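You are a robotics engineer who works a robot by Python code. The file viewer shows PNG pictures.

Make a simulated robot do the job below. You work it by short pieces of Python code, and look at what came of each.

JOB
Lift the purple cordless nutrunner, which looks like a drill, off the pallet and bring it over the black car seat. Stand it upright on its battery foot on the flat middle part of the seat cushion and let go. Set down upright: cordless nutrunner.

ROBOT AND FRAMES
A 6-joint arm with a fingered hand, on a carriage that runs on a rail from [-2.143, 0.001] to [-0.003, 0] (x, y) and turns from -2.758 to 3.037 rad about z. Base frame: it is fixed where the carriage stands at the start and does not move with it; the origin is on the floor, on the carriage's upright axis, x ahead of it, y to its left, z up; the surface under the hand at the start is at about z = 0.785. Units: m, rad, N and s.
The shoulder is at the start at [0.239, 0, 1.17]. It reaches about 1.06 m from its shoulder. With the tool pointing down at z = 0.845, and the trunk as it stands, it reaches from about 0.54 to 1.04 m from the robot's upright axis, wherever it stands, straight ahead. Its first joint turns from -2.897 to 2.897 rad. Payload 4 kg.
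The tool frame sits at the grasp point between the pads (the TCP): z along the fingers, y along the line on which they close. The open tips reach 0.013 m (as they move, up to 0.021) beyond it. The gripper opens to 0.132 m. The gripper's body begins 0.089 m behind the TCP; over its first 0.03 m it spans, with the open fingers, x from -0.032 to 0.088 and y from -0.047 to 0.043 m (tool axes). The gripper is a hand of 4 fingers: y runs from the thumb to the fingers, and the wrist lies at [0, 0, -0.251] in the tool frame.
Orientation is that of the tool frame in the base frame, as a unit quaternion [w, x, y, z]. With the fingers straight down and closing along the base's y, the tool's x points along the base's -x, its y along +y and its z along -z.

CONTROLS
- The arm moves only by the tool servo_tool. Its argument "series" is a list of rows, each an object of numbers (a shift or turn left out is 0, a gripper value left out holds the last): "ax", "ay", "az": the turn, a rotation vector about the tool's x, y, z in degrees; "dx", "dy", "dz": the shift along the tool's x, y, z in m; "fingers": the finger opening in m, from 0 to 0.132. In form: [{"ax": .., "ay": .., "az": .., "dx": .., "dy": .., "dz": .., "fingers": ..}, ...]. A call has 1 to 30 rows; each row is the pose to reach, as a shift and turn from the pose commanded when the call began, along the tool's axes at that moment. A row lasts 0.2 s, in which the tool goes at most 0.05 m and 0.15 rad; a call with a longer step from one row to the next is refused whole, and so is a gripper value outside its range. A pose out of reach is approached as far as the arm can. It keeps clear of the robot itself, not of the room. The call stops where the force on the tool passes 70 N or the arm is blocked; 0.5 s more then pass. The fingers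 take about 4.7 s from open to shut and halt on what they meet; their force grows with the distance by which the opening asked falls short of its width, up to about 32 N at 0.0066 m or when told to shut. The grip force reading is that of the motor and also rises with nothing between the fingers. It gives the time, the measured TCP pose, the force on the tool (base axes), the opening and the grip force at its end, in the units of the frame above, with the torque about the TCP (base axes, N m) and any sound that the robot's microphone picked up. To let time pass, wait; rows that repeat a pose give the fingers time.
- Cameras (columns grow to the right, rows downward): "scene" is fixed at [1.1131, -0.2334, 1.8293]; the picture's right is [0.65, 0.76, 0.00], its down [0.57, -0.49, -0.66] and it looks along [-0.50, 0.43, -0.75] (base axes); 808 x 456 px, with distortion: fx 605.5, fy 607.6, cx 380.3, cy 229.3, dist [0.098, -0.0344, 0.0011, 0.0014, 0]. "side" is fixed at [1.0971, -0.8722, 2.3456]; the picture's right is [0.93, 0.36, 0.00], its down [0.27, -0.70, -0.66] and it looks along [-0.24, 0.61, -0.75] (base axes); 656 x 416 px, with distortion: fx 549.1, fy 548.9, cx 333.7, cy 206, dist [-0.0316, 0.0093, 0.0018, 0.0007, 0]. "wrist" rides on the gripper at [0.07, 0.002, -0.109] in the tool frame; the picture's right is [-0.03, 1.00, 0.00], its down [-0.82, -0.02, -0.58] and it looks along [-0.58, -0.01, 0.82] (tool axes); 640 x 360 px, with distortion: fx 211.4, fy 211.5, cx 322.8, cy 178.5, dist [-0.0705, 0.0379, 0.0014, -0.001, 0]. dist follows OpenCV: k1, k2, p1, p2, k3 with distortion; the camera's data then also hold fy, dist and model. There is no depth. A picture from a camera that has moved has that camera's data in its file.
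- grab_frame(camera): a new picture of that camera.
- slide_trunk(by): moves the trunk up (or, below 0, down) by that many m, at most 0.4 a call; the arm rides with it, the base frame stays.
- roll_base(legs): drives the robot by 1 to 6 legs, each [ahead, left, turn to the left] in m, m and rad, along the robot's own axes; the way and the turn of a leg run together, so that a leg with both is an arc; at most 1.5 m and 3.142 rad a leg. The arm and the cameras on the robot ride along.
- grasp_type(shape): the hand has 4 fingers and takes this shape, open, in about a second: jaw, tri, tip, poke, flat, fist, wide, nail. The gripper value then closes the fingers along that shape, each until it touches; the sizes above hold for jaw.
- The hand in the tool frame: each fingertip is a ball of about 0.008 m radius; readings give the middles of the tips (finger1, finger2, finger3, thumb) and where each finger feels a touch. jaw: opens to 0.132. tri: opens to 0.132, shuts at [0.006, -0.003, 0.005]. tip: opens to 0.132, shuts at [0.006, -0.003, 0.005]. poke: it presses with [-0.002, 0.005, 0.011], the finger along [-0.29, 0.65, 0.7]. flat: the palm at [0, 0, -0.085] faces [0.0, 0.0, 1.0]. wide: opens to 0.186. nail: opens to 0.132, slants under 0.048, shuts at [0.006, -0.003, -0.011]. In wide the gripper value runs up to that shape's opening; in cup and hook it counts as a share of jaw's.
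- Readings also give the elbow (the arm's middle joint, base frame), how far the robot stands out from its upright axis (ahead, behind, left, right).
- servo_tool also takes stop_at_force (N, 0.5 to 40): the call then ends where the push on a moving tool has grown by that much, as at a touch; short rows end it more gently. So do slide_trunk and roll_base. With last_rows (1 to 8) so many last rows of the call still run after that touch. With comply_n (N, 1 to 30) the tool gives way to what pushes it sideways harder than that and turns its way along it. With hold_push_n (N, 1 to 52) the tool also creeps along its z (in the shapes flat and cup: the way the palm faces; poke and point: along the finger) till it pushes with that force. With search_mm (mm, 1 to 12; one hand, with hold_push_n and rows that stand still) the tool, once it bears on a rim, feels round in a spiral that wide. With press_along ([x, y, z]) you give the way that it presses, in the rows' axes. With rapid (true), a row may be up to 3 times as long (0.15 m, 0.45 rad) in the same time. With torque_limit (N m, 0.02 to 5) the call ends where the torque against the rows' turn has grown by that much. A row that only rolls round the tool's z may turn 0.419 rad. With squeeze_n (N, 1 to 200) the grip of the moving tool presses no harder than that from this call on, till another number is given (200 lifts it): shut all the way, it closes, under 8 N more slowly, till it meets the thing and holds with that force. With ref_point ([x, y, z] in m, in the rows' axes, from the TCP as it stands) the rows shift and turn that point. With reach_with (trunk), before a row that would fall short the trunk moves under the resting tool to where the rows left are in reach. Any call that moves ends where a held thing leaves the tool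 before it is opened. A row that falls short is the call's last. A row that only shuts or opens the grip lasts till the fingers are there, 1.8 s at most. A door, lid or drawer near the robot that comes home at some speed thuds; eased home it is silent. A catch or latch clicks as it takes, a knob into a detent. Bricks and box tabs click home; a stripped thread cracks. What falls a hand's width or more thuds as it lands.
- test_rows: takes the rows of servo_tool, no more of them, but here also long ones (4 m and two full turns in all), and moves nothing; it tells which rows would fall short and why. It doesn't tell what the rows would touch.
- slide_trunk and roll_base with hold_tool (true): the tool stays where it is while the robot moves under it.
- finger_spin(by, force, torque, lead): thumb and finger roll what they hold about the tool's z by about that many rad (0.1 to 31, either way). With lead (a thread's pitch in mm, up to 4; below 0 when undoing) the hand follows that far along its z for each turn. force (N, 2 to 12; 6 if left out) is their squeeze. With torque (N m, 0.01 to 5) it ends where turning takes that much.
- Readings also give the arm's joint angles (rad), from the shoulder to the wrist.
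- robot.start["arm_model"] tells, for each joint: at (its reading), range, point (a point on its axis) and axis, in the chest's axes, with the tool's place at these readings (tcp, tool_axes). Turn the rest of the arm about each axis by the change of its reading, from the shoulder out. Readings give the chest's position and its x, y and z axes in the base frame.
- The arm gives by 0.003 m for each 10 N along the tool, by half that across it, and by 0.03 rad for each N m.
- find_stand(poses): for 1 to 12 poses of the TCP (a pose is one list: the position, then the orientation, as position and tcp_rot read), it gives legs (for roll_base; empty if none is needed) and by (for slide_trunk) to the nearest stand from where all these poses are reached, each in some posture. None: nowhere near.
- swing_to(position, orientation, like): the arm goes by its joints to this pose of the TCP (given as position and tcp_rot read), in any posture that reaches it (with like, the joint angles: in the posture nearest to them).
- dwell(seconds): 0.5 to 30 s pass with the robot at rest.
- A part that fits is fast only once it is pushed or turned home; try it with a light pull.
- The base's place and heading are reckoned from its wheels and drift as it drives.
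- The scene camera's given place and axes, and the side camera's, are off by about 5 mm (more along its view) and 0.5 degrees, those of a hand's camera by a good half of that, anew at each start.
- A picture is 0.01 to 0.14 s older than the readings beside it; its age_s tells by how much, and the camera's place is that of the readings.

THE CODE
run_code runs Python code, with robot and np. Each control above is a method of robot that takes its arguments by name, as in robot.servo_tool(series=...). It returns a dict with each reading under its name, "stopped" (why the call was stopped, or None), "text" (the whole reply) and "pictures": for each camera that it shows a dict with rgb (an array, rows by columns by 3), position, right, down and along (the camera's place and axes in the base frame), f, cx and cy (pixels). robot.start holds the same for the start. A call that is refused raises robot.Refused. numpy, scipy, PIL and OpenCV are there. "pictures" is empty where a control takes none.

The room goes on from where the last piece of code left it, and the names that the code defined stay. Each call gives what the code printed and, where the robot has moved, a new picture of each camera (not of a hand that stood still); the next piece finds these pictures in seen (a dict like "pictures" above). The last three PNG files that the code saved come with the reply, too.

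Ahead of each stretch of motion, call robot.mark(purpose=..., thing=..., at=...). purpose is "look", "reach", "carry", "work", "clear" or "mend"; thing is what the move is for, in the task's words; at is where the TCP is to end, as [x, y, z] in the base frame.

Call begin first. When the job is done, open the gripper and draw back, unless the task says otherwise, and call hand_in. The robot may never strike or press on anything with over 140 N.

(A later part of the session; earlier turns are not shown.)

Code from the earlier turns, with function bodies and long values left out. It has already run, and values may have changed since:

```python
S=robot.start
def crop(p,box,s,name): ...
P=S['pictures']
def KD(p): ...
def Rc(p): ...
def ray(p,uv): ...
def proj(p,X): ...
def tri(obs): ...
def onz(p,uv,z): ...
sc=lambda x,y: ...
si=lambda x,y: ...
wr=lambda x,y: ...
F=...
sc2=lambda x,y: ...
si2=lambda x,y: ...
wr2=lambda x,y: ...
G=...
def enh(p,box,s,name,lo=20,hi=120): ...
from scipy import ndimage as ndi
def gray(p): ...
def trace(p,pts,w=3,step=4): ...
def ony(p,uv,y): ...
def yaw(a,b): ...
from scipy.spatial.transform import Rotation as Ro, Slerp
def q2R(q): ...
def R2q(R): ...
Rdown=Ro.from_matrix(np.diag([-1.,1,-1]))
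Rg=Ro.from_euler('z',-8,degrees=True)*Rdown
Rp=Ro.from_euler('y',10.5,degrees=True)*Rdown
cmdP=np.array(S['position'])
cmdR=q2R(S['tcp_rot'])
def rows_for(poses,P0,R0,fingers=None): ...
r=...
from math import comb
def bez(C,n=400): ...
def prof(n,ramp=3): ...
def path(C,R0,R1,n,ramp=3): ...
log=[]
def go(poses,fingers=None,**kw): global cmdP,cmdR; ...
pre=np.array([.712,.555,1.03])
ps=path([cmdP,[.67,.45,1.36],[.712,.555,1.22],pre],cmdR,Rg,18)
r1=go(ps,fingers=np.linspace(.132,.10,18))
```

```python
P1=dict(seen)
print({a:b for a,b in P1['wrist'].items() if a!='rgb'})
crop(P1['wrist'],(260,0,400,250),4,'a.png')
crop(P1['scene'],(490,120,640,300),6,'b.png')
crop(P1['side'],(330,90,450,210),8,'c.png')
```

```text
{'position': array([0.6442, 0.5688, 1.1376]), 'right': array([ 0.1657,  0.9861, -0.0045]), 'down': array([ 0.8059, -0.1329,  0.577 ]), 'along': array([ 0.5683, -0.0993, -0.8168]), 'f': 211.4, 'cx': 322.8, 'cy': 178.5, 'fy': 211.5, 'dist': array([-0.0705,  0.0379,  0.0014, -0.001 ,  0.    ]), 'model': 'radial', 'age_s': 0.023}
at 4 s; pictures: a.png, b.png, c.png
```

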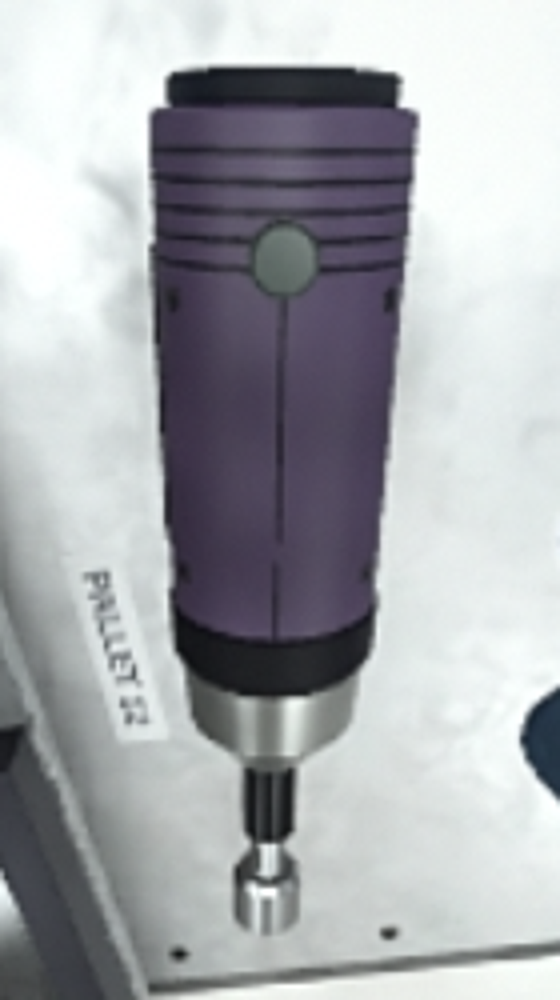

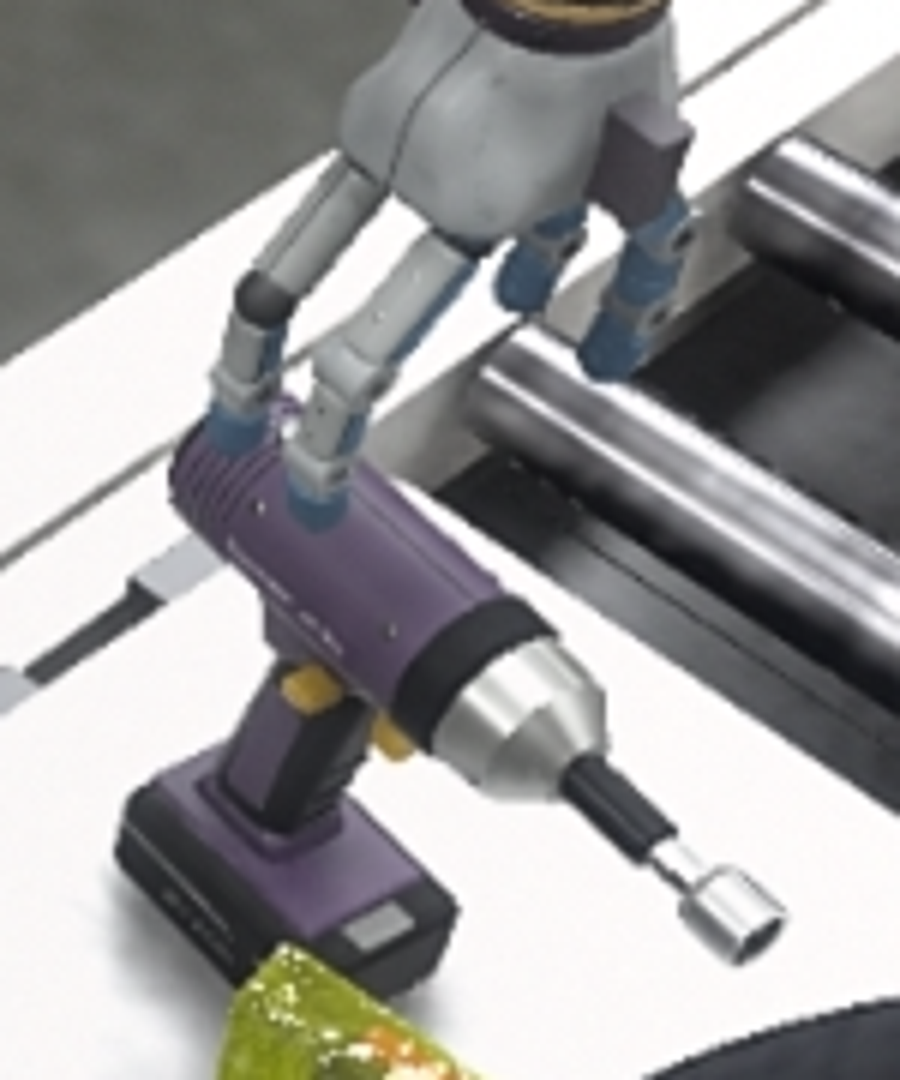

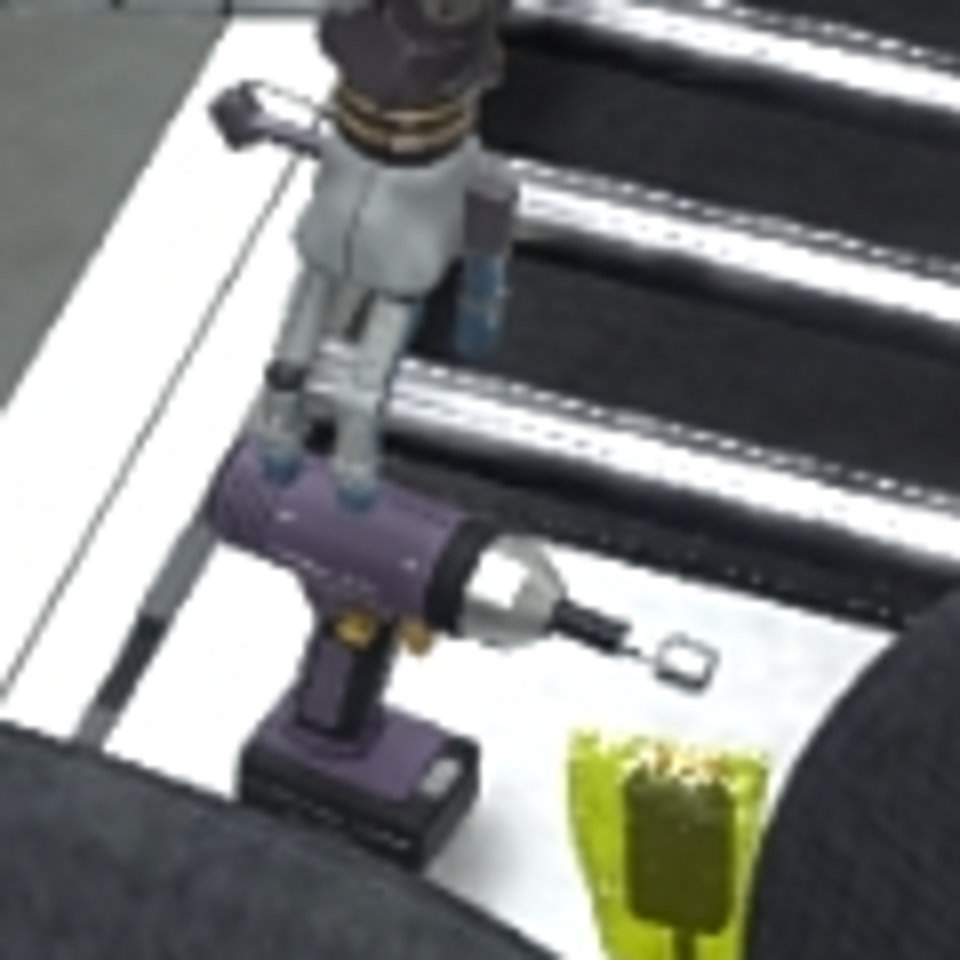

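```python
from scipy.optimize import least_squares
w1=lambda x,y:(P1['wrist'],np.array([260+x/4-.5,y/4-.5]))
sc3=lambda x,y:(P['scene'],np.array([490+x/6-.5,120+y/6-.5]))
si3=lambda x,y:(P['side'],np.array([330+x/8-.5,90+y/8-.5]))
def kind(p): return {605.5:0,549.1:1,211.4:2}[p['f']]
def adj(p,c):
    k=kind(p);v=c[6*k:6*k+6];R=Rc(p)
    R2=Ro.from_rotvec(v[:3]).as_matrix()@R
    q=dict(p);q['position']=np.array(p['position'])+R.T@v[3:];q['right'],q['down'],q['along']=R2;return q
OB={'led':F['led']+[w1(285,258)],
'dirbtn':F['dirbtn'],'trigger':F['trigger'],
'socketmid':F['socketmid']+[w1(266,899)],
'screw1':F['screw1']+[w1(173,299)],
'screw2':F['screw2']+[w1(183,571)],
'battdisp':F['battdisp'],'brn':F['batt_rear_near_bot'],'bff':F['batt_front_far_top'],'bfn':F['batt_front_near_bot'],
'fl':G['fl'],'fr':G['fr'],'bl':G['bl']}
def tips(r): return np.array(r['position'])+q2R(r['tcp_rot']).apply(np.array(r['fingertips']))
T1=tips(r1);T0=tips(S)
KN=[(T1[0],sc3(522,287)),(T1[1],sc3(606,352)),(T1[2],sc3(318,502)),(T1[3],sc3(236,430)),(T1[1],si3(474,338)),(T1[2],si3(357,492)),(T1[3],si3(281,464)),
(T0[1],(P['scene'],np.array([378.5,40.5]))),(T0[2],(P['scene'],np.array([276.5,87.5]))),(T0[3],(P['scene'],np.array([258,73.]))),
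(T1[0],(P1['wrist'],np.array([416.5,135]))),(T1[1],(P1['wrist'],np.array([403,184.]))),(T1[2],(P1['wrist'],np.array([233,186.5]))),(T1[3],(P1['wrist'],np.array([217.5,137.5])))]
def BA(OB,KN):
    keys=list(OB);X0=np.concatenate([tri(OB[k])[0] for k in keys])
    def res(v):
        c=v[:18];out=list(c/np.array([.006]*3+[.004,.004,.008]+[.006]*3+[.004,.004,.008]+[.004]*3+[.002,.002,.004]))
        for i,k in enumerate(keys):
            for p,uv in OB[k]: out+=list((proj(adj(p,c),v[18+3*i:21+3*i])[0]-uv)/.5)
        for X,(p,uv) in KN: out+=list((proj(adj(p,c),X)[0]-uv)/(2 if kind(p)==2 else .9))
        return np.array(out)
    s=least_squares(res,np.r_[np.zeros(18),X0],x_scale=.01)
    return s.x[:18],{k:s.x[18+3*i:21+3*i] for i,k in enumerate(keys)},s
cal,XX,s=BA(OB,KN)
print(cal.reshape(3,6),np.sqrt(np.mean(s.fun**2)));print(np.round(s.fun[-28:],1))
for k in XX: print(k,XX[k])
W=adj(P1['wrist'],cal)
za=XX['socketmid'][2]
for nm,a,b in [('rear',(150,115),(418,115)),('mid',(163,400),(393,400)),('ring',(173,620),(378,620)),('sock',(233,900),(300,900))]:
    A,B=onz(W,w1(*a)[1],za),onz(W,w1(*b)[1],za);print(nm,(A+B)/2,np.linalg.norm(A-B))
A,B=onz(W,w1(284,300)[1],za+.028),onz(W,w1(275,635)[1],za+.028);print(A,B,yaw(A,B),yaw(XX['led'],XX['socketmid']))
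```

```text
[[ 0.0014 -0.0041  0.0043 -0.0011  0.0014  0.0094]
 [ 0.0007 -0.0033 -0.0032 -0.0009 -0.0003 -0.0035]
 [ 0.0018 -0.0088  0.0005  0.0011  0.0017  0.0004]] 0.5858710135489346
[-0.4  0.6 -0.1  0.8  0.5 -0.3  1.  -0.9  0.1  0.1  0.4 -0.1  0.8 -0.3
 -2.1 -0.6  0.8  0.7  0.6 -0.5 -0.6 -0.7  0.2  0.4 -0.3  0.3  0.3 -0.1]
led [0.6669 0.5727 0.9593]
dirbtn [0.7135 0.5374 0.8971]
trigger [0.7399 0.5562 0.8816]
socketmid [0.8684 0.538  0.9324]
screw1 [0.6724 0.5489 0.9465]
screw2 [0.7345 0.5383 0.9456]
battdisp [0.7563 0.5575 0.7946]
brn [0.6605 0.5408 0.7547]
bff [0.7665 0.5895 0.7912]
bfn [0.7576 0.5277 0.7546]
fl [0.6308 0.0695 1.1204]
fr [ 0.6283 -0.1785  1.1187]
bl [0.8425 0.07   1.0727]
rear [0.6439 0.5769 0.9324] 0.054258618766118843
mid [0.7001 0.5674 0.9324] 0.05477495644398301
ring [0.759  0.558  0.9324] 0.05675872696314174
sock [0.8697 0.5386 0.9324] 0.023722073650865757
[0.674  0.5716 0.9604] [0.7477 0.5589 0.9604] -9.790099774930276 -9.76838339162827
at 4 s; pictures: none, as the robot has not moved
```

```python
Rg=Ro.from_euler('z',-9.6,degrees=True)*Rdown
gp=np.array([.7125,.5643,.9265])
robot.mark(purpose='reach',thing='cordless nutrunner',at=gp.tolist())
ps=path([cmdP,[.7125,.5643,1.0],[.7125,.5643,.97],gp],cmdR,Rg,7,ramp=2)
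r2=go(ps,fingers=np.linspace(.10,.08,7))
crop(r2['pictures']['scene'],(490,150,640,300),6,'b.png') if 'scene' in r2['pictures'] else None
crop(r2['pictures']['side'],(330,100,450,210),8,'c.png') if 'side' in r2['pictures'] else None
```

```text
t: 5.9
position: [0.7123, 0.5651, 0.9249]
tcp_rot: [0.001, 0.085, 0.996, -0.001]
contact_force: [0.6, 1.0, 0.1]
ft_torque: [0.0, 0.03, 0.01]
opening: 0.077
grasp_force: 0.0
shape: jaw
fingertips: [[0.0177, 0.0455, 0.0055], [-0.0186, 0.0464, 0.0052], [-0.0177, -0.0461, 0.0049], [0.0177, -0.0478, 0.0048]]
joint angles: [-0.874, 1.082, 0.0, 1.025, -0.005, 1.035, -0.524]
elbow: [0.4917, 0.3018, 1.3344]
joints allow a turn about the tool's z of: [3.491, -2.443]
trunk travel left (down, up): [-0.485, 0.143]
robot x, y, heading: [0.0021, -0.0022, -0.001]
stands out: [0.772, 2.373, 0.64, 0.238]
chest position: [0.2399, -0.0007, 1.1696]
chest axes: [[1.0, 0.0, 0.0], [0.0, 1.0, 0.0], [0.0, 0.0, 1.0]]
at 6 s; pictures: scene, wrist, side
```

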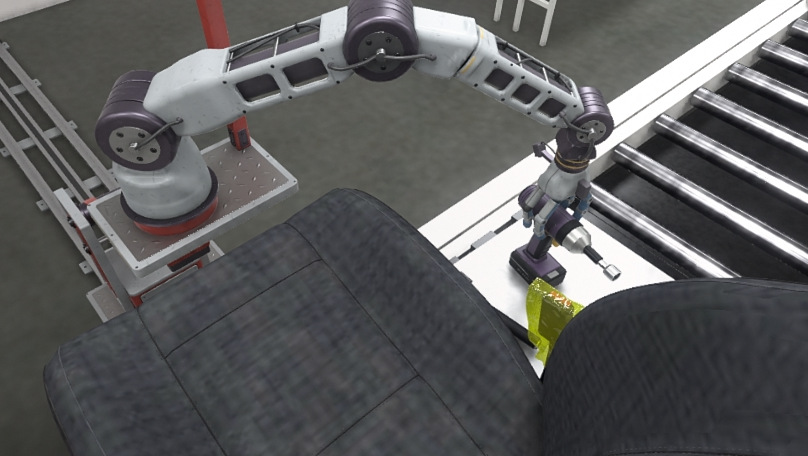

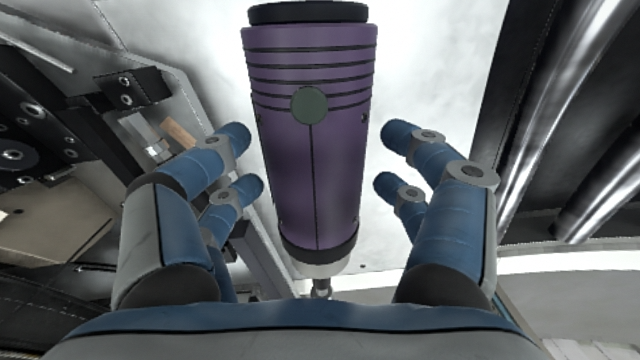

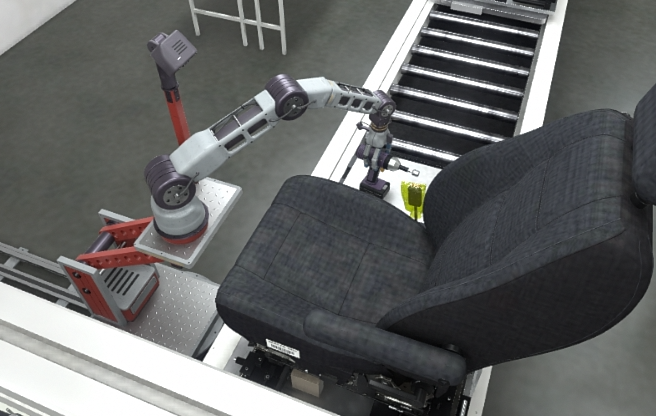

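```python
P2=dict(seen)
OB['led']=F['led']+[w1(285,258),(P2['wrist'],np.array([309,105.]))]
OB['screw1']=OB['screw1'][:3]+[(P2['wrist'],np.array([258.5,118.5]))]
OB['screw2']=OB['screw2'][:4]+[(P2['wrist'],np.array([280,222.]))]
OB['screw3']=[w1(391,299),(P2['wrist'],np.array([364,117.5]))]
T2=tips(r2)
KN2=KN+[(T2[0],(P2['wrist'],np.array([396.5,135]))),(T2[1],(P2['wrist'],np.array([386,184.]))),(T2[2],(P2['wrist'],np.array([250.5,186]))),(T2[3],(P2['wrist'],np.array([235,137.])))]
cal,XX,s=BA(OB,KN2)
print(cal.reshape(3,6),np.sqrt(np.mean(s.fun**2)))
for k in XX: print(k,XX[k])
print(T2)
W=adj(P2['wrist'],cal)
# housing axis from its two outline rays
o,a=ray(W,(241,30));_,b=ray(W,(377,28));ang=np.arccos(a@b);print('axis',o+(a+b)/np.linalg.norm(a+b)*.027/np.sin(ang/2))
crop(P2['scene'],(490,150,640,300),6,'b.png');crop(P2['side'],(330,100,450,210),8,'c.png')
```

```text
[[ 0.0014 -0.0027  0.0041 -0.0001  0.0016  0.0087]
 [ 0.0011 -0.0028 -0.0031 -0.0003 -0.0005 -0.0041]
 [ 0.0017 -0.0077  0.002   0.0013  0.0014  0.0007]] 0.6765386047912209
led [0.6665 0.5722 0.9588]
dirbtn [0.7132 0.5367 0.8967]
trigger [0.7395 0.5555 0.8812]
socketmid [0.8682 0.5379 0.9319]
screw1 [0.6715 0.5483 0.9461]
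screw2 [0.7344 0.5379 0.9458]
battdisp [0.756  0.5568 0.7943]
brn [0.6601 0.5398 0.7547]
bff [0.7661 0.5888 0.7908]
bfn [0.7571 0.5266 0.7543]
fl [0.6306 0.0692 1.1202]
fr [ 0.6283 -0.179   1.1187]
bl [0.8425 0.0697 1.0723]
screw3 [0.6792 0.5927 0.9469]
[[0.7026 0.6129 0.9193]
 [0.7385 0.6077 0.9197]
 [0.7219 0.5167 0.9201]
 [0.6868 0.521  0.9201]]
axis [0.6439 0.5762 0.9296]
at 6 s; pictures: b.png, c.png
```

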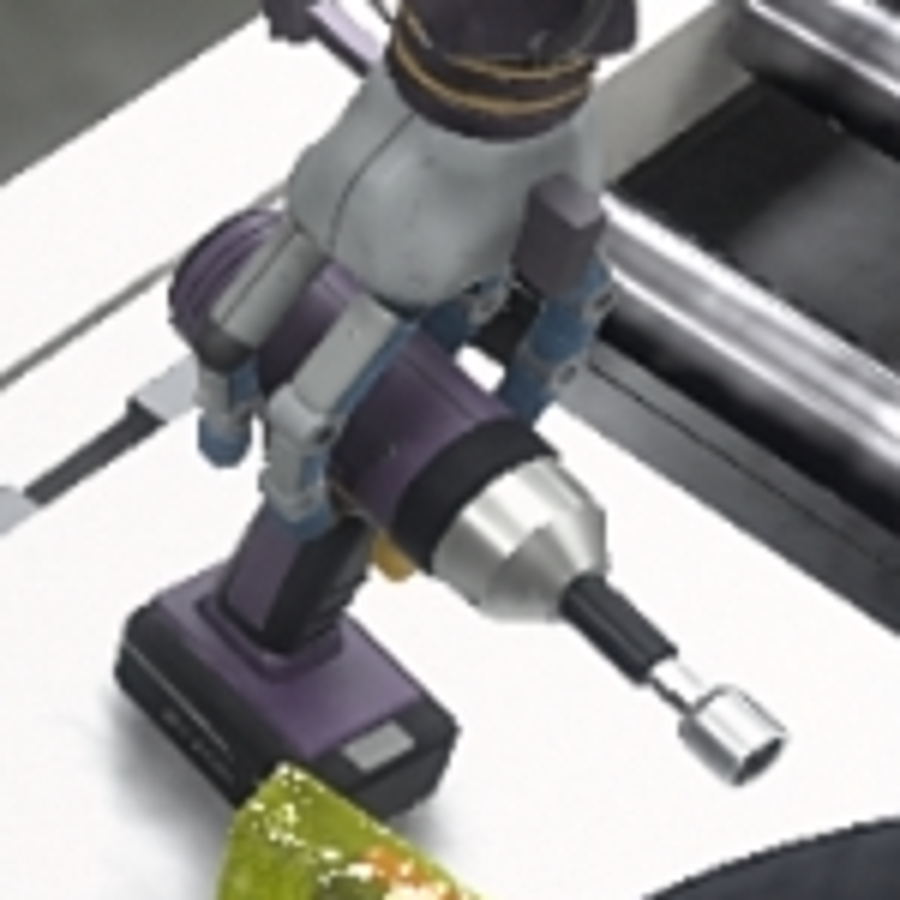

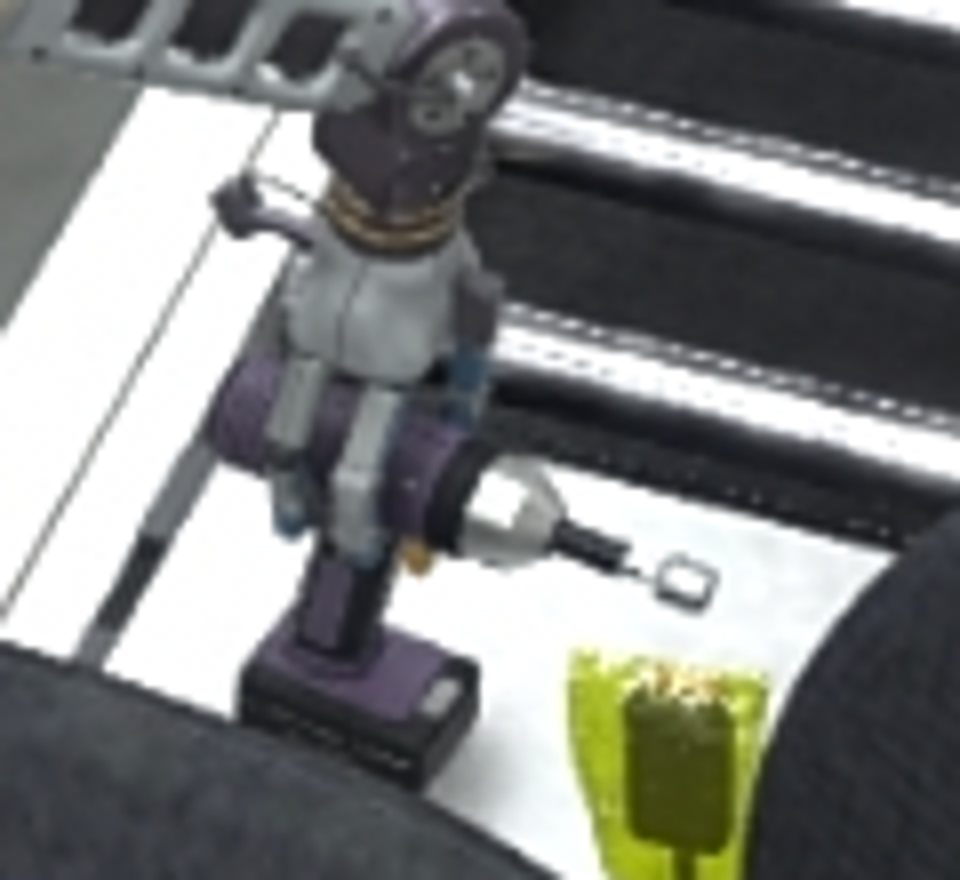

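```python
r3=go([(cmdP,cmdR)]*2,fingers=.038)
```

```text
t: 7.8
position: [0.7128, 0.5636, 0.9226]
tcp_rot: [0.001, 0.085, 0.996, -0.002]
contact_force: [-0.5, 0.4, -4.1]
mean force: [-0.06, -0.74, -0.12]
ft_torque: [0.03, 0.01, 0.01]
opening: 0.0472
grasp_force: 31.9
shape: jaw
fingertips: [[0.018, 0.0305, 0.0044], [-0.0174, 0.0314, 0.0052], [-0.0182, -0.0312, 0.0051], [0.0175, -0.0305, 0.0038]]
touch: [[0.0183, 0.0264, 0.0035], [-0.0178, 0.0266, 0.0042], [-0.0185, -0.0262, 0.0043], [0.0179, -0.0258, 0.0043]]
joint angles: [-0.874, 1.082, 0.0, 1.028, -0.003, 1.033, -0.525]
elbow: [0.491, 0.302, 1.332]
joints allow a turn about the tool's z of: [3.491, -2.443]
trunk travel left (down, up): [-0.485, 0.143]
robot x, y, heading: [0.0021, -0.0022, -0.001]
stands out: [0.773, 2.373, 0.634, 0.238]
chest position: [0.2401, -0.0005, 1.1695]
chest axes: [[1.0, 0.0, -0.0002], [0.0, 1.0, -0.0001], [0.0002, 0.0001, 1.0]]
at 8 s; pictures: scene, wrist, side
```

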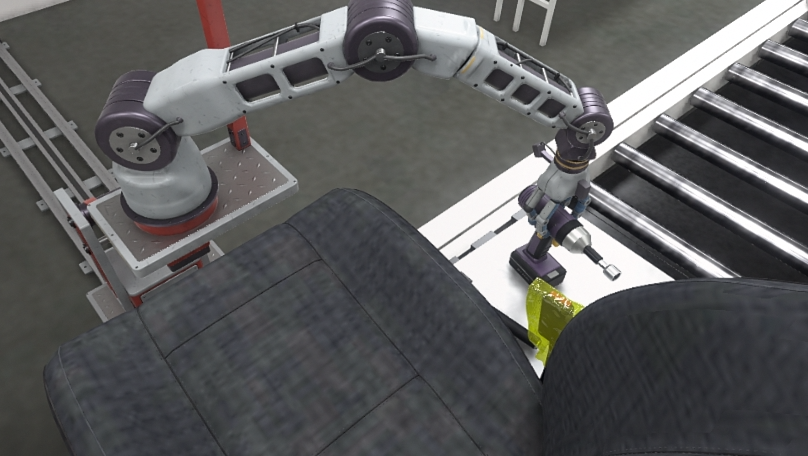

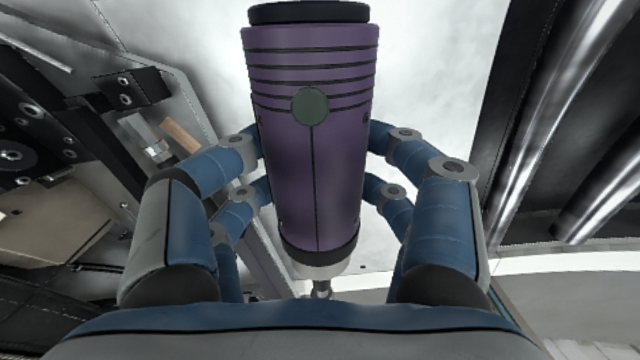

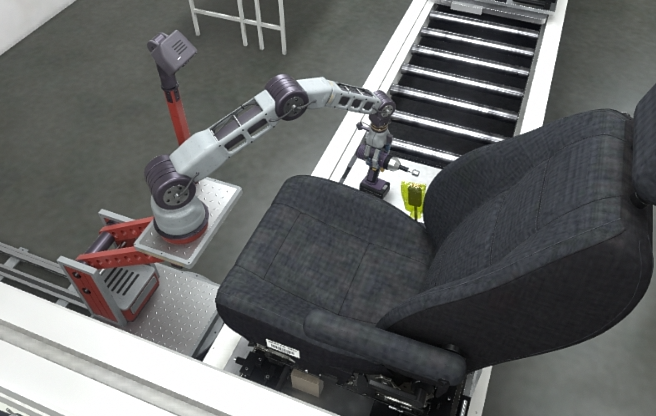

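```python
P3=dict(seen)
robot.mark(purpose='carry',thing='cordless nutrunner',at=[.795,-.055,1.26])
top=gp+[0,0,.07]
r4=go(path([cmdP,top],cmdR,Rg,6,ramp=3))
```

```text
t: 9.5
position: [0.7114, 0.5641, 0.997]
tcp_rot: [-0.001, 0.084, 0.996, -0.001]
contact_force: [1.7, 1.8, -14.8]
ft_torque: [0.07, 0.0, 0.0]
opening: 0.0352
grasp_force: 19.2
shape: jaw
fingertips: [[0.0185, 0.0222, 0.0029], [-0.0182, 0.0113, -0.0009], [-0.0174, -0.0117, -0.001], [0.019, -0.0235, 0.0024]]
touch: [[0.0175, 0.0178, 0.0021], [-0.0182, 0.0094, -0.0031], [-0.0175, -0.0075, -0.0014], [0.0172, -0.0214, -0.0042]]
joint angles: [-0.873, 0.995, 0.0, 0.998, 0.0, 1.15, -0.527]
elbow: [0.4815, 0.291, 1.3679]
joints allow a turn about the tool's z of: [3.491, -2.443]
trunk travel left (down, up): [-0.485, 0.143]
robot x, y, heading: [0.002, -0.0022, -0.001]
stands out: [0.772, 2.373, 0.631, 0.238]
chest position: [0.2403, -0.0002, 1.1695]
chest axes: [[1.0, 0.0002, -0.0004], [-0.0002, 1.0, -0.0004], [0.0004, 0.0004, 1.0]]
at 10 s; pictures: scene, wrist, side
```

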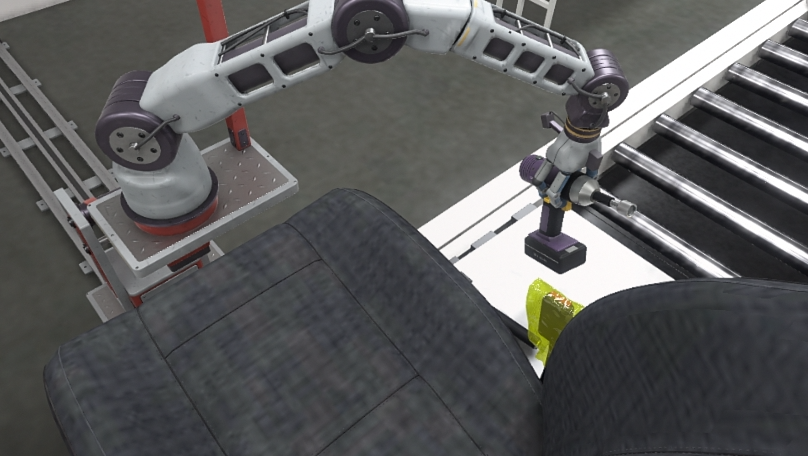

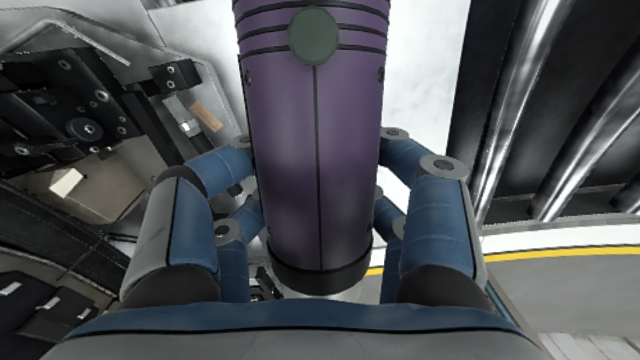

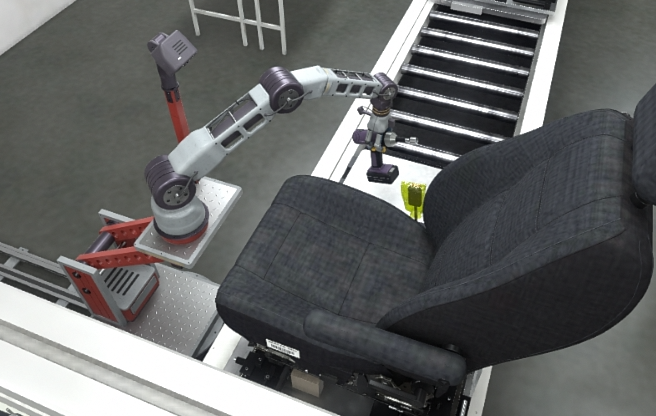

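```python
P4=dict(seen)
crop(P4['scene'],(500,120,660,290),6,'a.png');crop(P4['side'],(335,100,435,200),10,'b.png');crop(P4['wrist'],(160,0,480,320),3,'c.png')
```

```text
at 10 s; pictures: a.png, b.png, c.png
```

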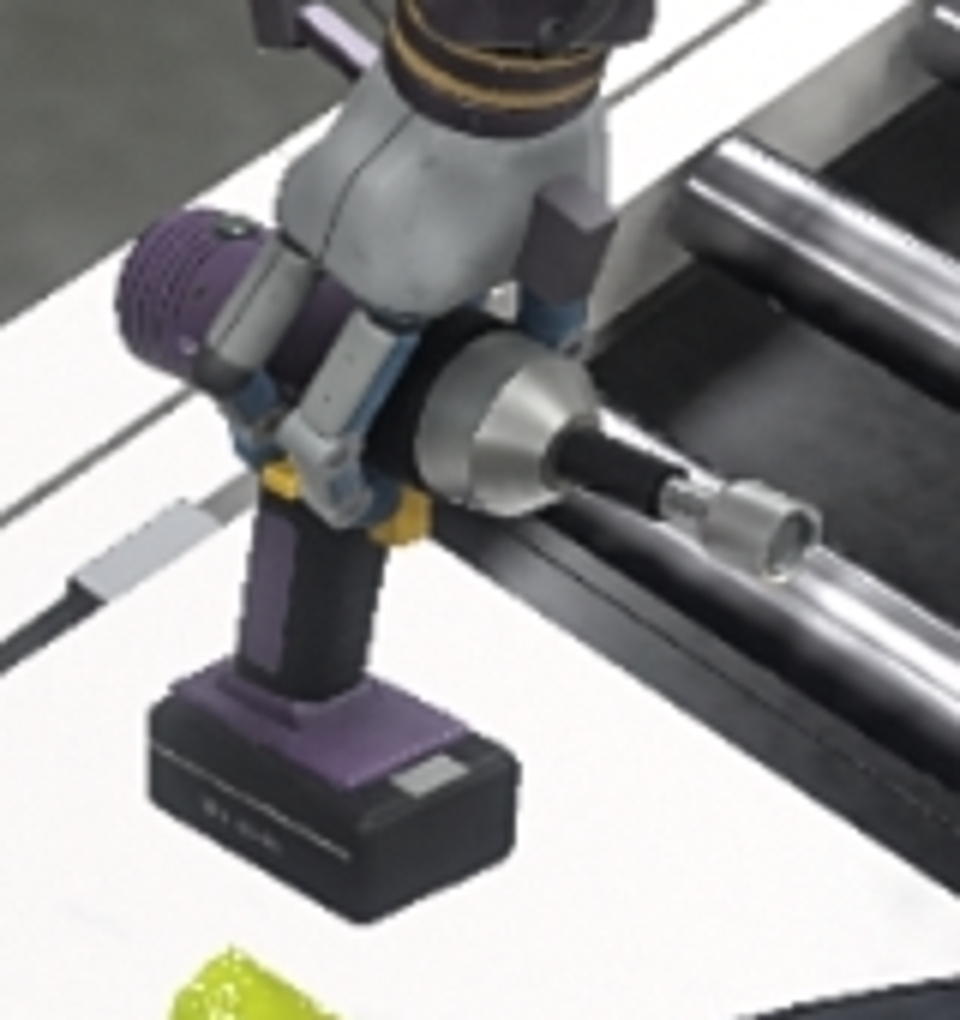

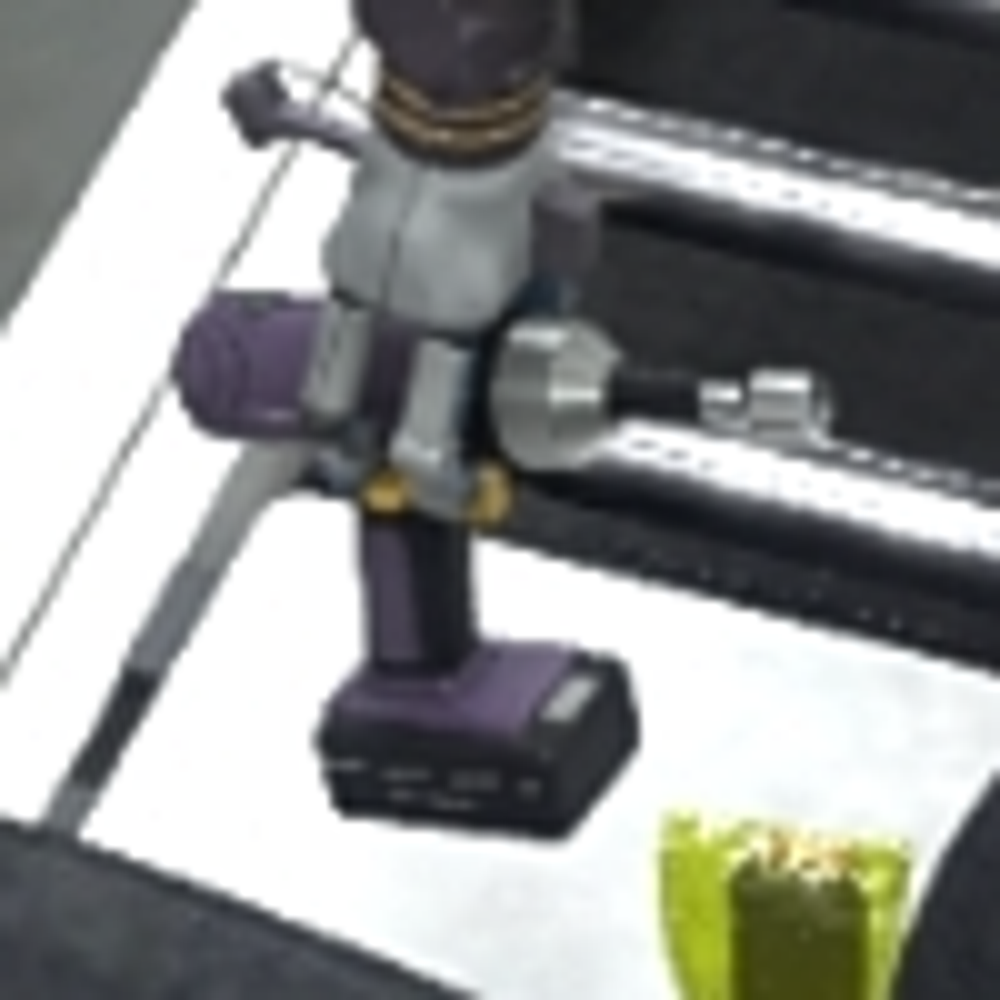

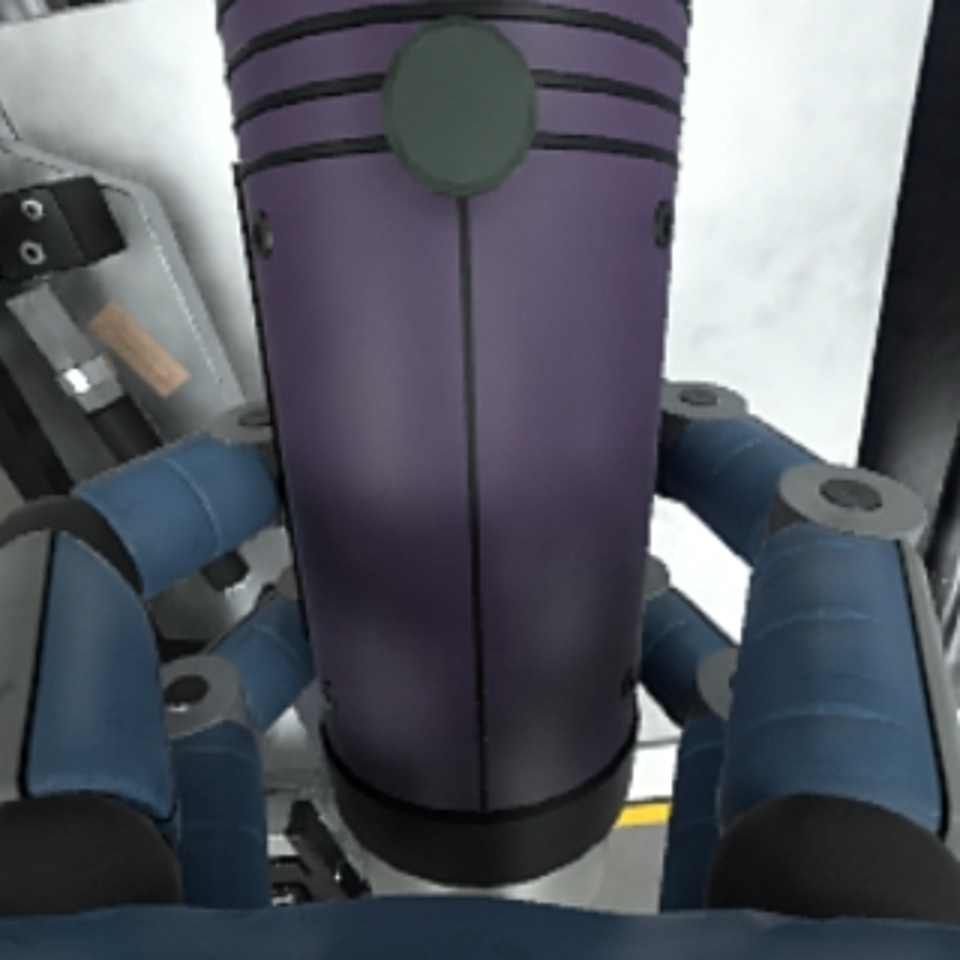

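```python
a4=lambda x,y:(P4['scene'],np.array([500+x/6-.5,120+y/6-.5]))
b4=lambda x,y:(P4['side'],np.array([335+x/10-.5,100+y/10-.5]))
c4=lambda x,y:(P4['wrist'],np.array([160+x/3-.5,y/3-.5]))
# drill frame: origin on the housing axis under the grasp point, x to the nose, z up
D0R=Ro.from_euler('z',-9.7,degrees=True);D0p=np.array([.7125,.5643,.931])
M={k:D0R.inv().apply(XX[k]-D0p) for k in XX if k not in('fl','fr','bl')}
for k in M: print(k,M[k])
def fitpose(obs,R0,p0):
    def res(v):
        R=Ro.from_rotvec(v[:3])*R0
        return np.concatenate([proj(adj(p,cal),R.apply(M[k])+p0+v[3:])[0]-uv for k,(p,uv) in obs])
    s=least_squares(res,np.zeros(6),x_scale=.01,loss='soft_l1');return Ro.from_rotvec(s.x[:3])*R0,p0+s.x[3:],s.fun.reshape(-1,2)
o4=[('led',a4(232,228)),('led',b4(252,303)),('led',c4(460,104)),('screw1',c4(262,232)),('screw1',a4(190,346)),('screw3',c4(665,224)),('screw2',c4(327,692)),('socketmid',a4(757,528)),('socketmid',b4(788,403)),('battdisp',a4(428,776)),('battdisp',b4(571,700)),('bfn',b4(565,838)),('bff',a4(519,762))]
D4R,D4p,e=fitpose(o4,D0R,D0p+[0,0,.08]);print(D4R.as_euler('ZYX',degrees=True),D4p,np.round(e,1).tolist())
def toD(r,key,R,p): return R.inv().apply(np.array(r['position'])+q2R(r['tcp_rot']).apply(np.array(r[key]))-p)
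print('tips',toD(r4,'fingertips',D4R,D4p));print('touch',toD(r4,'touch',D4R,D4p))
for k in('trigger','dirbtn'):
    X=D4R.apply(M[k])+D4p
    print(k,(proj(adj(P4['scene'],cal),X)[0]+.5-[500,120])*6,(proj(adj(P4['side'],cal),X)[0]+.5-[335,100])*10)
crop(P4['scene'],(535,185,595,225),16,'a.png');crop(P1['scene'],(520,220,580,260),16,'b.png')
```

```text
led [-0.0466  0.0001  0.0278]
dirbtn [ 0.0053 -0.0271 -0.0343]
trigger [ 0.0281 -0.0041 -0.0498]
socketmid [0.158  0.0003 0.0009]
screw1 [-0.0377 -0.0226  0.0151]
screw2 [ 0.026  -0.0223  0.0148]
battdisp [ 0.0441 -0.0001 -0.1367]
brn [-0.0475 -0.033  -0.1763]
bff [ 0.0487  0.0331 -0.1402]
bfn [ 0.0503 -0.0296 -0.1767]
screw3 [-0.0376  0.0224  0.0159]
[ -9.4285 -18.293   -2.4419] [0.697  0.5664 1.0206] [[1.6, 0.6], [1.8, -0.1], [-0.2, -0.4], [3.3, -0.3], [2.5, -7.9], [-4.8, -0.4], [-0.1, 3.6], [-0.0, 3.1], [0.1, 1.3], [0.3, 0.7], [0.3, 0.0], [0.7, -0.3], [-0.2, -0.6]]
tips [[-0.0119  0.0233 -0.023 ]
 [ 0.0241  0.0127 -0.0314]
 [ 0.0233 -0.0103 -0.0319]
 [-0.0124 -0.0223 -0.0242]]
touch [[-0.0107  0.0189 -0.0227]
 [ 0.0248  0.0107 -0.0294]
 [ 0.0235 -0.0061 -0.0314]
 [-0.0086 -0.0205 -0.0184]]
trigger [393.7134 533.7678] [485.5045 507.1758]
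dirbtn [286.7361 488.5798] [392.7165 500.3499]
at 10 s; pictures: a.png, b.png
```

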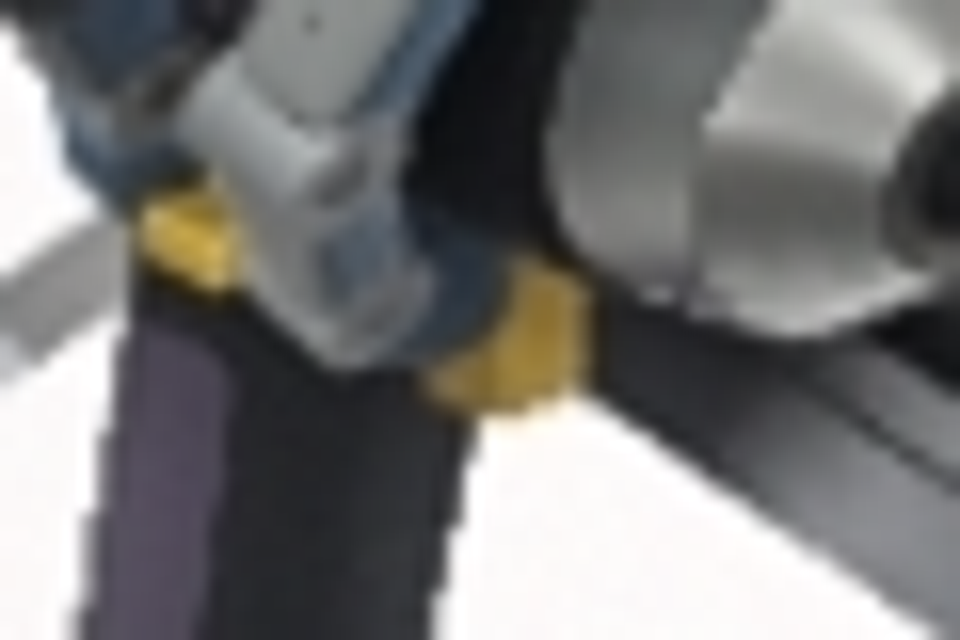

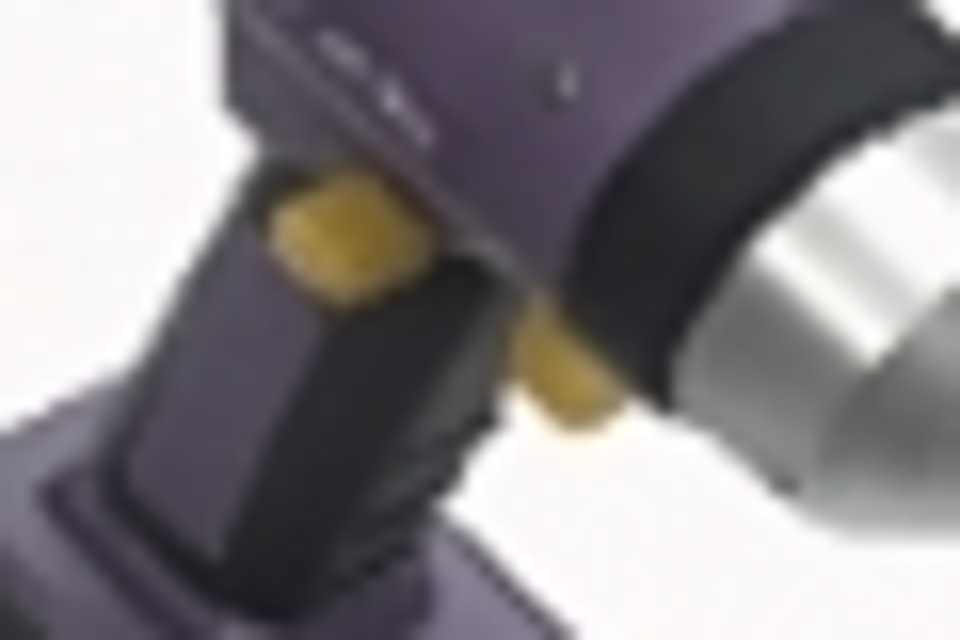

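```python
def samp(p,X):
    uv=proj(adj(p,cal),X);im=p['rgb'].astype(float)
    return np.stack([ndi.map_coordinates(im[:,:,c],[uv[:,1],uv[:,0]],order=1,cval=np.nan) for c in range(3)],1)
def patch(x,y,z,h=.028,n=29,sl=-.21):
    g=np.linspace(-h,h,n);A,B=np.meshgrid(g,g);return np.c_[x+A.ravel(),y+B.ravel(),z+sl*A.ravel()],np.c_[np.ones(n*n),A.ravel(),B.ravel()]
def feat(p,X,Bm,n=29):
    v=samp(p,X)
    if np.isnan(v).any(): return None
    v=ndi.gaussian_filter(v.reshape(n,n,3),(1,1,0)).reshape(-1,3)
    v=v-Bm@np.linalg.lstsq(Bm,v,rcond=None)[0];return v.ravel()/np.linalg.norm(v)
for y in(.03,-.01,-.055,-.10,-.14):
    out=[]
    for x in np.arange(.66,.95,.035):
        z0=1.12-.225*(x-.63);zs=z0+np.arange(-.03,.04,.001);a=[];b=[]
        for z in zs:
            X,Bm=patch(x,y,z);f=[feat(P[k],X,Bm) for k in('scene','wrist','side')]
            a.append(f[0]@f[1] if f[0] is not None else 0);b.append(f[0]@f[2] if f[0] is not None else 0)
        out.append('%.3f: %.3f(%.2f) %.3f(%.2f)'%(x,zs[np.argmax(a)],max(a),zs[np.argmax(b)],max(b)))
    print(y);print('\n'.join(out))
```

```text
0.03
0.660: 1.119(0.92) 1.117(0.96)
0.695: 1.110(0.93) 1.107(0.97)
0.730: 1.102(0.94) 1.100(0.98)
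0.765: 1.095(0.93) 1.094(0.97)
0.800: 1.089(0.88) 1.088(0.97)
0.835: 1.081(0.78) 1.082(0.96)
0.870: 1.081(0.54) 1.079(0.93)
0.905: 1.094(0.14) 1.094(0.31)
0.940: 1.020(0.00) 1.020(0.00)
-0.01
0.660: 1.121(0.94) 1.118(0.98)
0.695: 1.112(0.97) 1.109(0.99)
0.730: 1.104(0.96) 1.102(0.98)
0.765: 1.097(0.94) 1.095(0.98)
0.800: 1.091(0.93) 1.089(0.97)
0.835: 1.084(0.76) 1.084(0.97)
0.870: 1.092(0.20) 1.092(0.80)
0.905: 1.028(0.00) 1.028(0.00)
0.940: 1.020(0.00) 1.020(0.00)
-0.055
0.660: 1.121(0.94) 1.119(0.98)
0.695: 1.112(0.96) 1.110(0.99)
0.730: 1.105(0.97) 1.103(0.98)
0.765: 1.098(0.95) 1.096(0.98)
0.800: 1.092(0.94) 1.090(0.98)
0.835: 1.102(0.27) 1.099(0.68)
0.870: 1.036(0.00) 1.036(0.00)
0.905: 1.028(0.00) 1.028(0.00)
0.940: 1.020(0.00) 1.020(0.00)
-0.1
0.660: 1.121(0.52) 1.118(0.98)
0.695: 1.087(0.33) 1.109(0.98)
0.730: 1.104(0.65) 1.102(0.97)
0.765: 1.096(0.93) 1.094(0.98)
0.800: 1.119(0.17) 1.107(0.42)
0.835: 1.044(0.00) 1.044(0.00)
0.870: 1.036(0.00) 1.036(0.00)
0.905: 1.028(0.00) 1.028(0.00)
0.940: 1.020(0.00) 1.020(0.00)
-0.14
0.660: 1.119(0.42) 1.116(0.98)
0.695: 1.144(0.31) 1.106(0.97)
0.730: 1.101(0.08) 1.099(0.97)
0.765: 1.060(0.00) 1.107(0.64)
0.800: 1.052(0.00) 1.052(0.00)
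0.835: 1.044(0.00) 1.044(0.00)
0.870: 1.036(0.00) 1.036(0.00)
0.905: 1.028(0.00) 1.028(0.00)
0.940: 1.020(0.00) 1.020(0.00)
at 10 s; pictures: none, as the robot has not moved
```

```python
o4b=[o for i,o in enumerate(o4) if i!=4]+[('dirbtn',a4(283,481)),('dirbtn',b4(385,494))]
D4R,D4p,e=fitpose(o4b,D0R,D0p+[0,0,.08]);print(D4R.as_euler('ZYX',degrees=True),D4p)
H4R=q2R(r4['tcp_rot']);H4p=np.array(r4['position'])
relR=D4R.inv()*H4R;relp=D4R.inv().apply(H4p-D4p);print(relp)
FOOT=np.array([.002,0,-.180])
def hand_for(foot,DR): 
    Dp=np.array(foot)-DR.apply(FOOT);return Dp+DR.apply(relp),DR*relR
DRt=Ro.from_euler('y',10.9,degrees=True);ft=np.array([.755,-.055,1.099])
hp,hR=hand_for(ft,DRt);print(hp,(hR*Rdown.inv()).as_euler('ZYX',degrees=True),'wrist',hp+hR.apply([0,0,-.251]),'socket',ft+DRt.apply(np.array([.172,0,0])-FOOT))
print('backrest seam',[np.round(ony(adj(P['side'],cal),u,.07),3) for u in[(436,252),(447,228),(470,206),(520,172),(570,143)]])
print('junction',onz(adj(P['wrist'],cal),(260,232),1.06),'seat edge',onz(adj(P['wrist'],cal),(358,100),1.12))
print('bolster',[np.round(ony(adj(P['scene'],cal),sc2(*u)[1],.185),3) for u in[(640,42),(760,125),(880,250),(970,375)]])
hov=hp+[0,0,.04]
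ps=path([cmdP,[.71,.56,1.28],[.60,.48,1.55],[.74,-.04,1.50],hov],cmdR,hR,30,ramp=4)
sl=Slerp([0,1],Ro.concatenate([cmdR,hR]))
u=np.clip((np.arange(1,31)-12)/17,0,1);u=u*u*(3-2*u)
ps=[(p,sl(x)) for (p,_),x in zip(ps,u)]
cor=np.array([[x,y,-.18] for x in(-.053,.057) for y in(-.037,.037)])
for p,R in ps:
    DR=R*relR.inv();Dp=p-DR.apply(relp);C=DR.apply(cor)+Dp
    print(np.round(p,3),'foot zmin %.3f ymin %.3f'%(C[:,2].min(),C[:,1].min()),'reach %.3f'%np.linalg.norm(p+R.apply([0,0,-.251])-[.24,0,1.17]))
print(np.linalg.norm(np.diff([cmdP]+[p for p,_ in ps],axis=0),axis=1).max())
print(robot.test_rows(series=rows_for(ps,cmdP,cmdR))['text'])
```

```text
[ -9.3572 -18.1578  -2.7306] [0.6968 0.5665 1.0217]
[ 0.0063  0.0014 -0.028 ]
[ 0.788  -0.0536  1.2474] [ 0.6541 29.1543  2.7884] wrist [ 0.9103 -0.0645  1.4664] socket [ 0.956  -0.055   1.2436]
backrest seam [array([1.036, 0.07 , 1.121]), array([1.05 , 0.07 , 1.233]), array([1.091, 0.07 , 1.337]), array([1.174, 0.07 , 1.486]), array([1.248, 0.07 , 1.597])]
junction [ 1.0575 -0.0841  1.06  ] seat edge [0.6226 0.1996 1.12  ]
bolster [array([0.554, 0.185, 1.129]), array([0.696, 0.185, 1.152]), array([0.82 , 0.185, 1.129]), array([0.911, 0.185, 1.082])]
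[0.712 0.564 1.004] foot zmin 0.840 ymin 0.504 reach 0.741
[0.712 0.564 1.019] foot zmin 0.855 ymin 0.504 reach 0.742
[0.711 0.563 1.042] foot zmin 0.878 ymin 0.503 reach 0.744
[0.709 0.561 1.073] foot zmin 0.909 ymin 0.501 reach 0.747
[0.706 0.556 1.111] foot zmin 0.947 ymin 0.496 reach 0.751
[0.702 0.55  1.148] foot zmin 0.984 ymin 0.490 reach 0.754
[0.698 0.541 1.185] foot zmin 1.021 ymin 0.481 reach 0.757
[0.694 0.529 1.222] foot zmin 1.057 ymin 0.469 reach 0.760
[0.689 0.514 1.257] foot zmin 1.092 ymin 0.454 reach 0.762
[0.686 0.496 1.29 ] foot zmin 1.126 ymin 0.436 reach 0.763
[0.682 0.474 1.321] foot zmin 1.157 ymin 0.414 reach 0.763
[0.68  0.449 1.35 ] foot zmin 1.185 ymin 0.389 reach 0.762
[0.679 0.42  1.375] foot zmin 1.210 ymin 0.360 reach 0.760
[0.679 0.388 1.396] foot zmin 1.232 ymin 0.329 reach 0.758
[0.68  0.354 1.414] foot zmin 1.250 ymin 0.296 reach 0.756
[0.683 0.318 1.427] foot zmin 1.264 ymin 0.262 reach 0.755
[0.687 0.282 1.437] foot zmin 1.275 ymin 0.227 reach 0.754
[0.693 0.244 1.443] foot zmin 1.282 ymin 0.191 reach 0.754
[0.699 0.207 1.446] foot zmin 1.286 ymin 0.155 reach 0.754
[0.707 0.169 1.444] foot zmin 1.287 ymin 0.120 reach 0.755
[0.715 0.132 1.439] foot zmin 1.284 ymin 0.085 reach 0.756
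[0.724 0.096 1.431] foot zmin 1.278 ymin 0.050 reach 0.757
[0.734 0.061 1.419] foot zmin 1.264 ymin 0.017 reach 0.759
[0.745 0.028 1.402] foot zmin 1.246 ymin -0.014 reach 0.761
[ 0.756 -0.002  1.381] foot zmin 1.224 ymin -0.043 reach 0.761
[ 0.767 -0.027  1.355] foot zmin 1.197 ymin -0.067 reach 0.761
[ 0.776 -0.043  1.33 ] foot zmin 1.172 ymin -0.082 reach 0.759
[ 0.782 -0.05   1.309] foot zmin 1.151 ymin -0.089 reach 0.757
[ 0.786 -0.053  1.295] foot zmin 1.136 ymin -0.091 reach 0.754
[ 0.788 -0.054  1.287] foot zmin 1.129 ymin -0.092 reach 0.753
0.03829301485393884
would fall short: row 20, 21, 22, 23, 24, 25, 26, 27, 28, 29, 30 (row 20: joint 5 at its end (1 is at the shoulder); short by 0.039 m and 0.052 rad; no clear posture reaches the last pose from here; it does with the tool turned by [-0.227, 0.0, 0.122] rad about the base axes; with reach_with the robot looks for a place from which the rows are in reach)
fingertips at the last pose, as now bent (base frame): [[0.77, -0.027, 1.293], [0.801, -0.026, 1.275], [0.8, -0.079, 1.273], [0.768, -0.08, 1.291]]
at 11 s; pictures: scene, wrist, side
```

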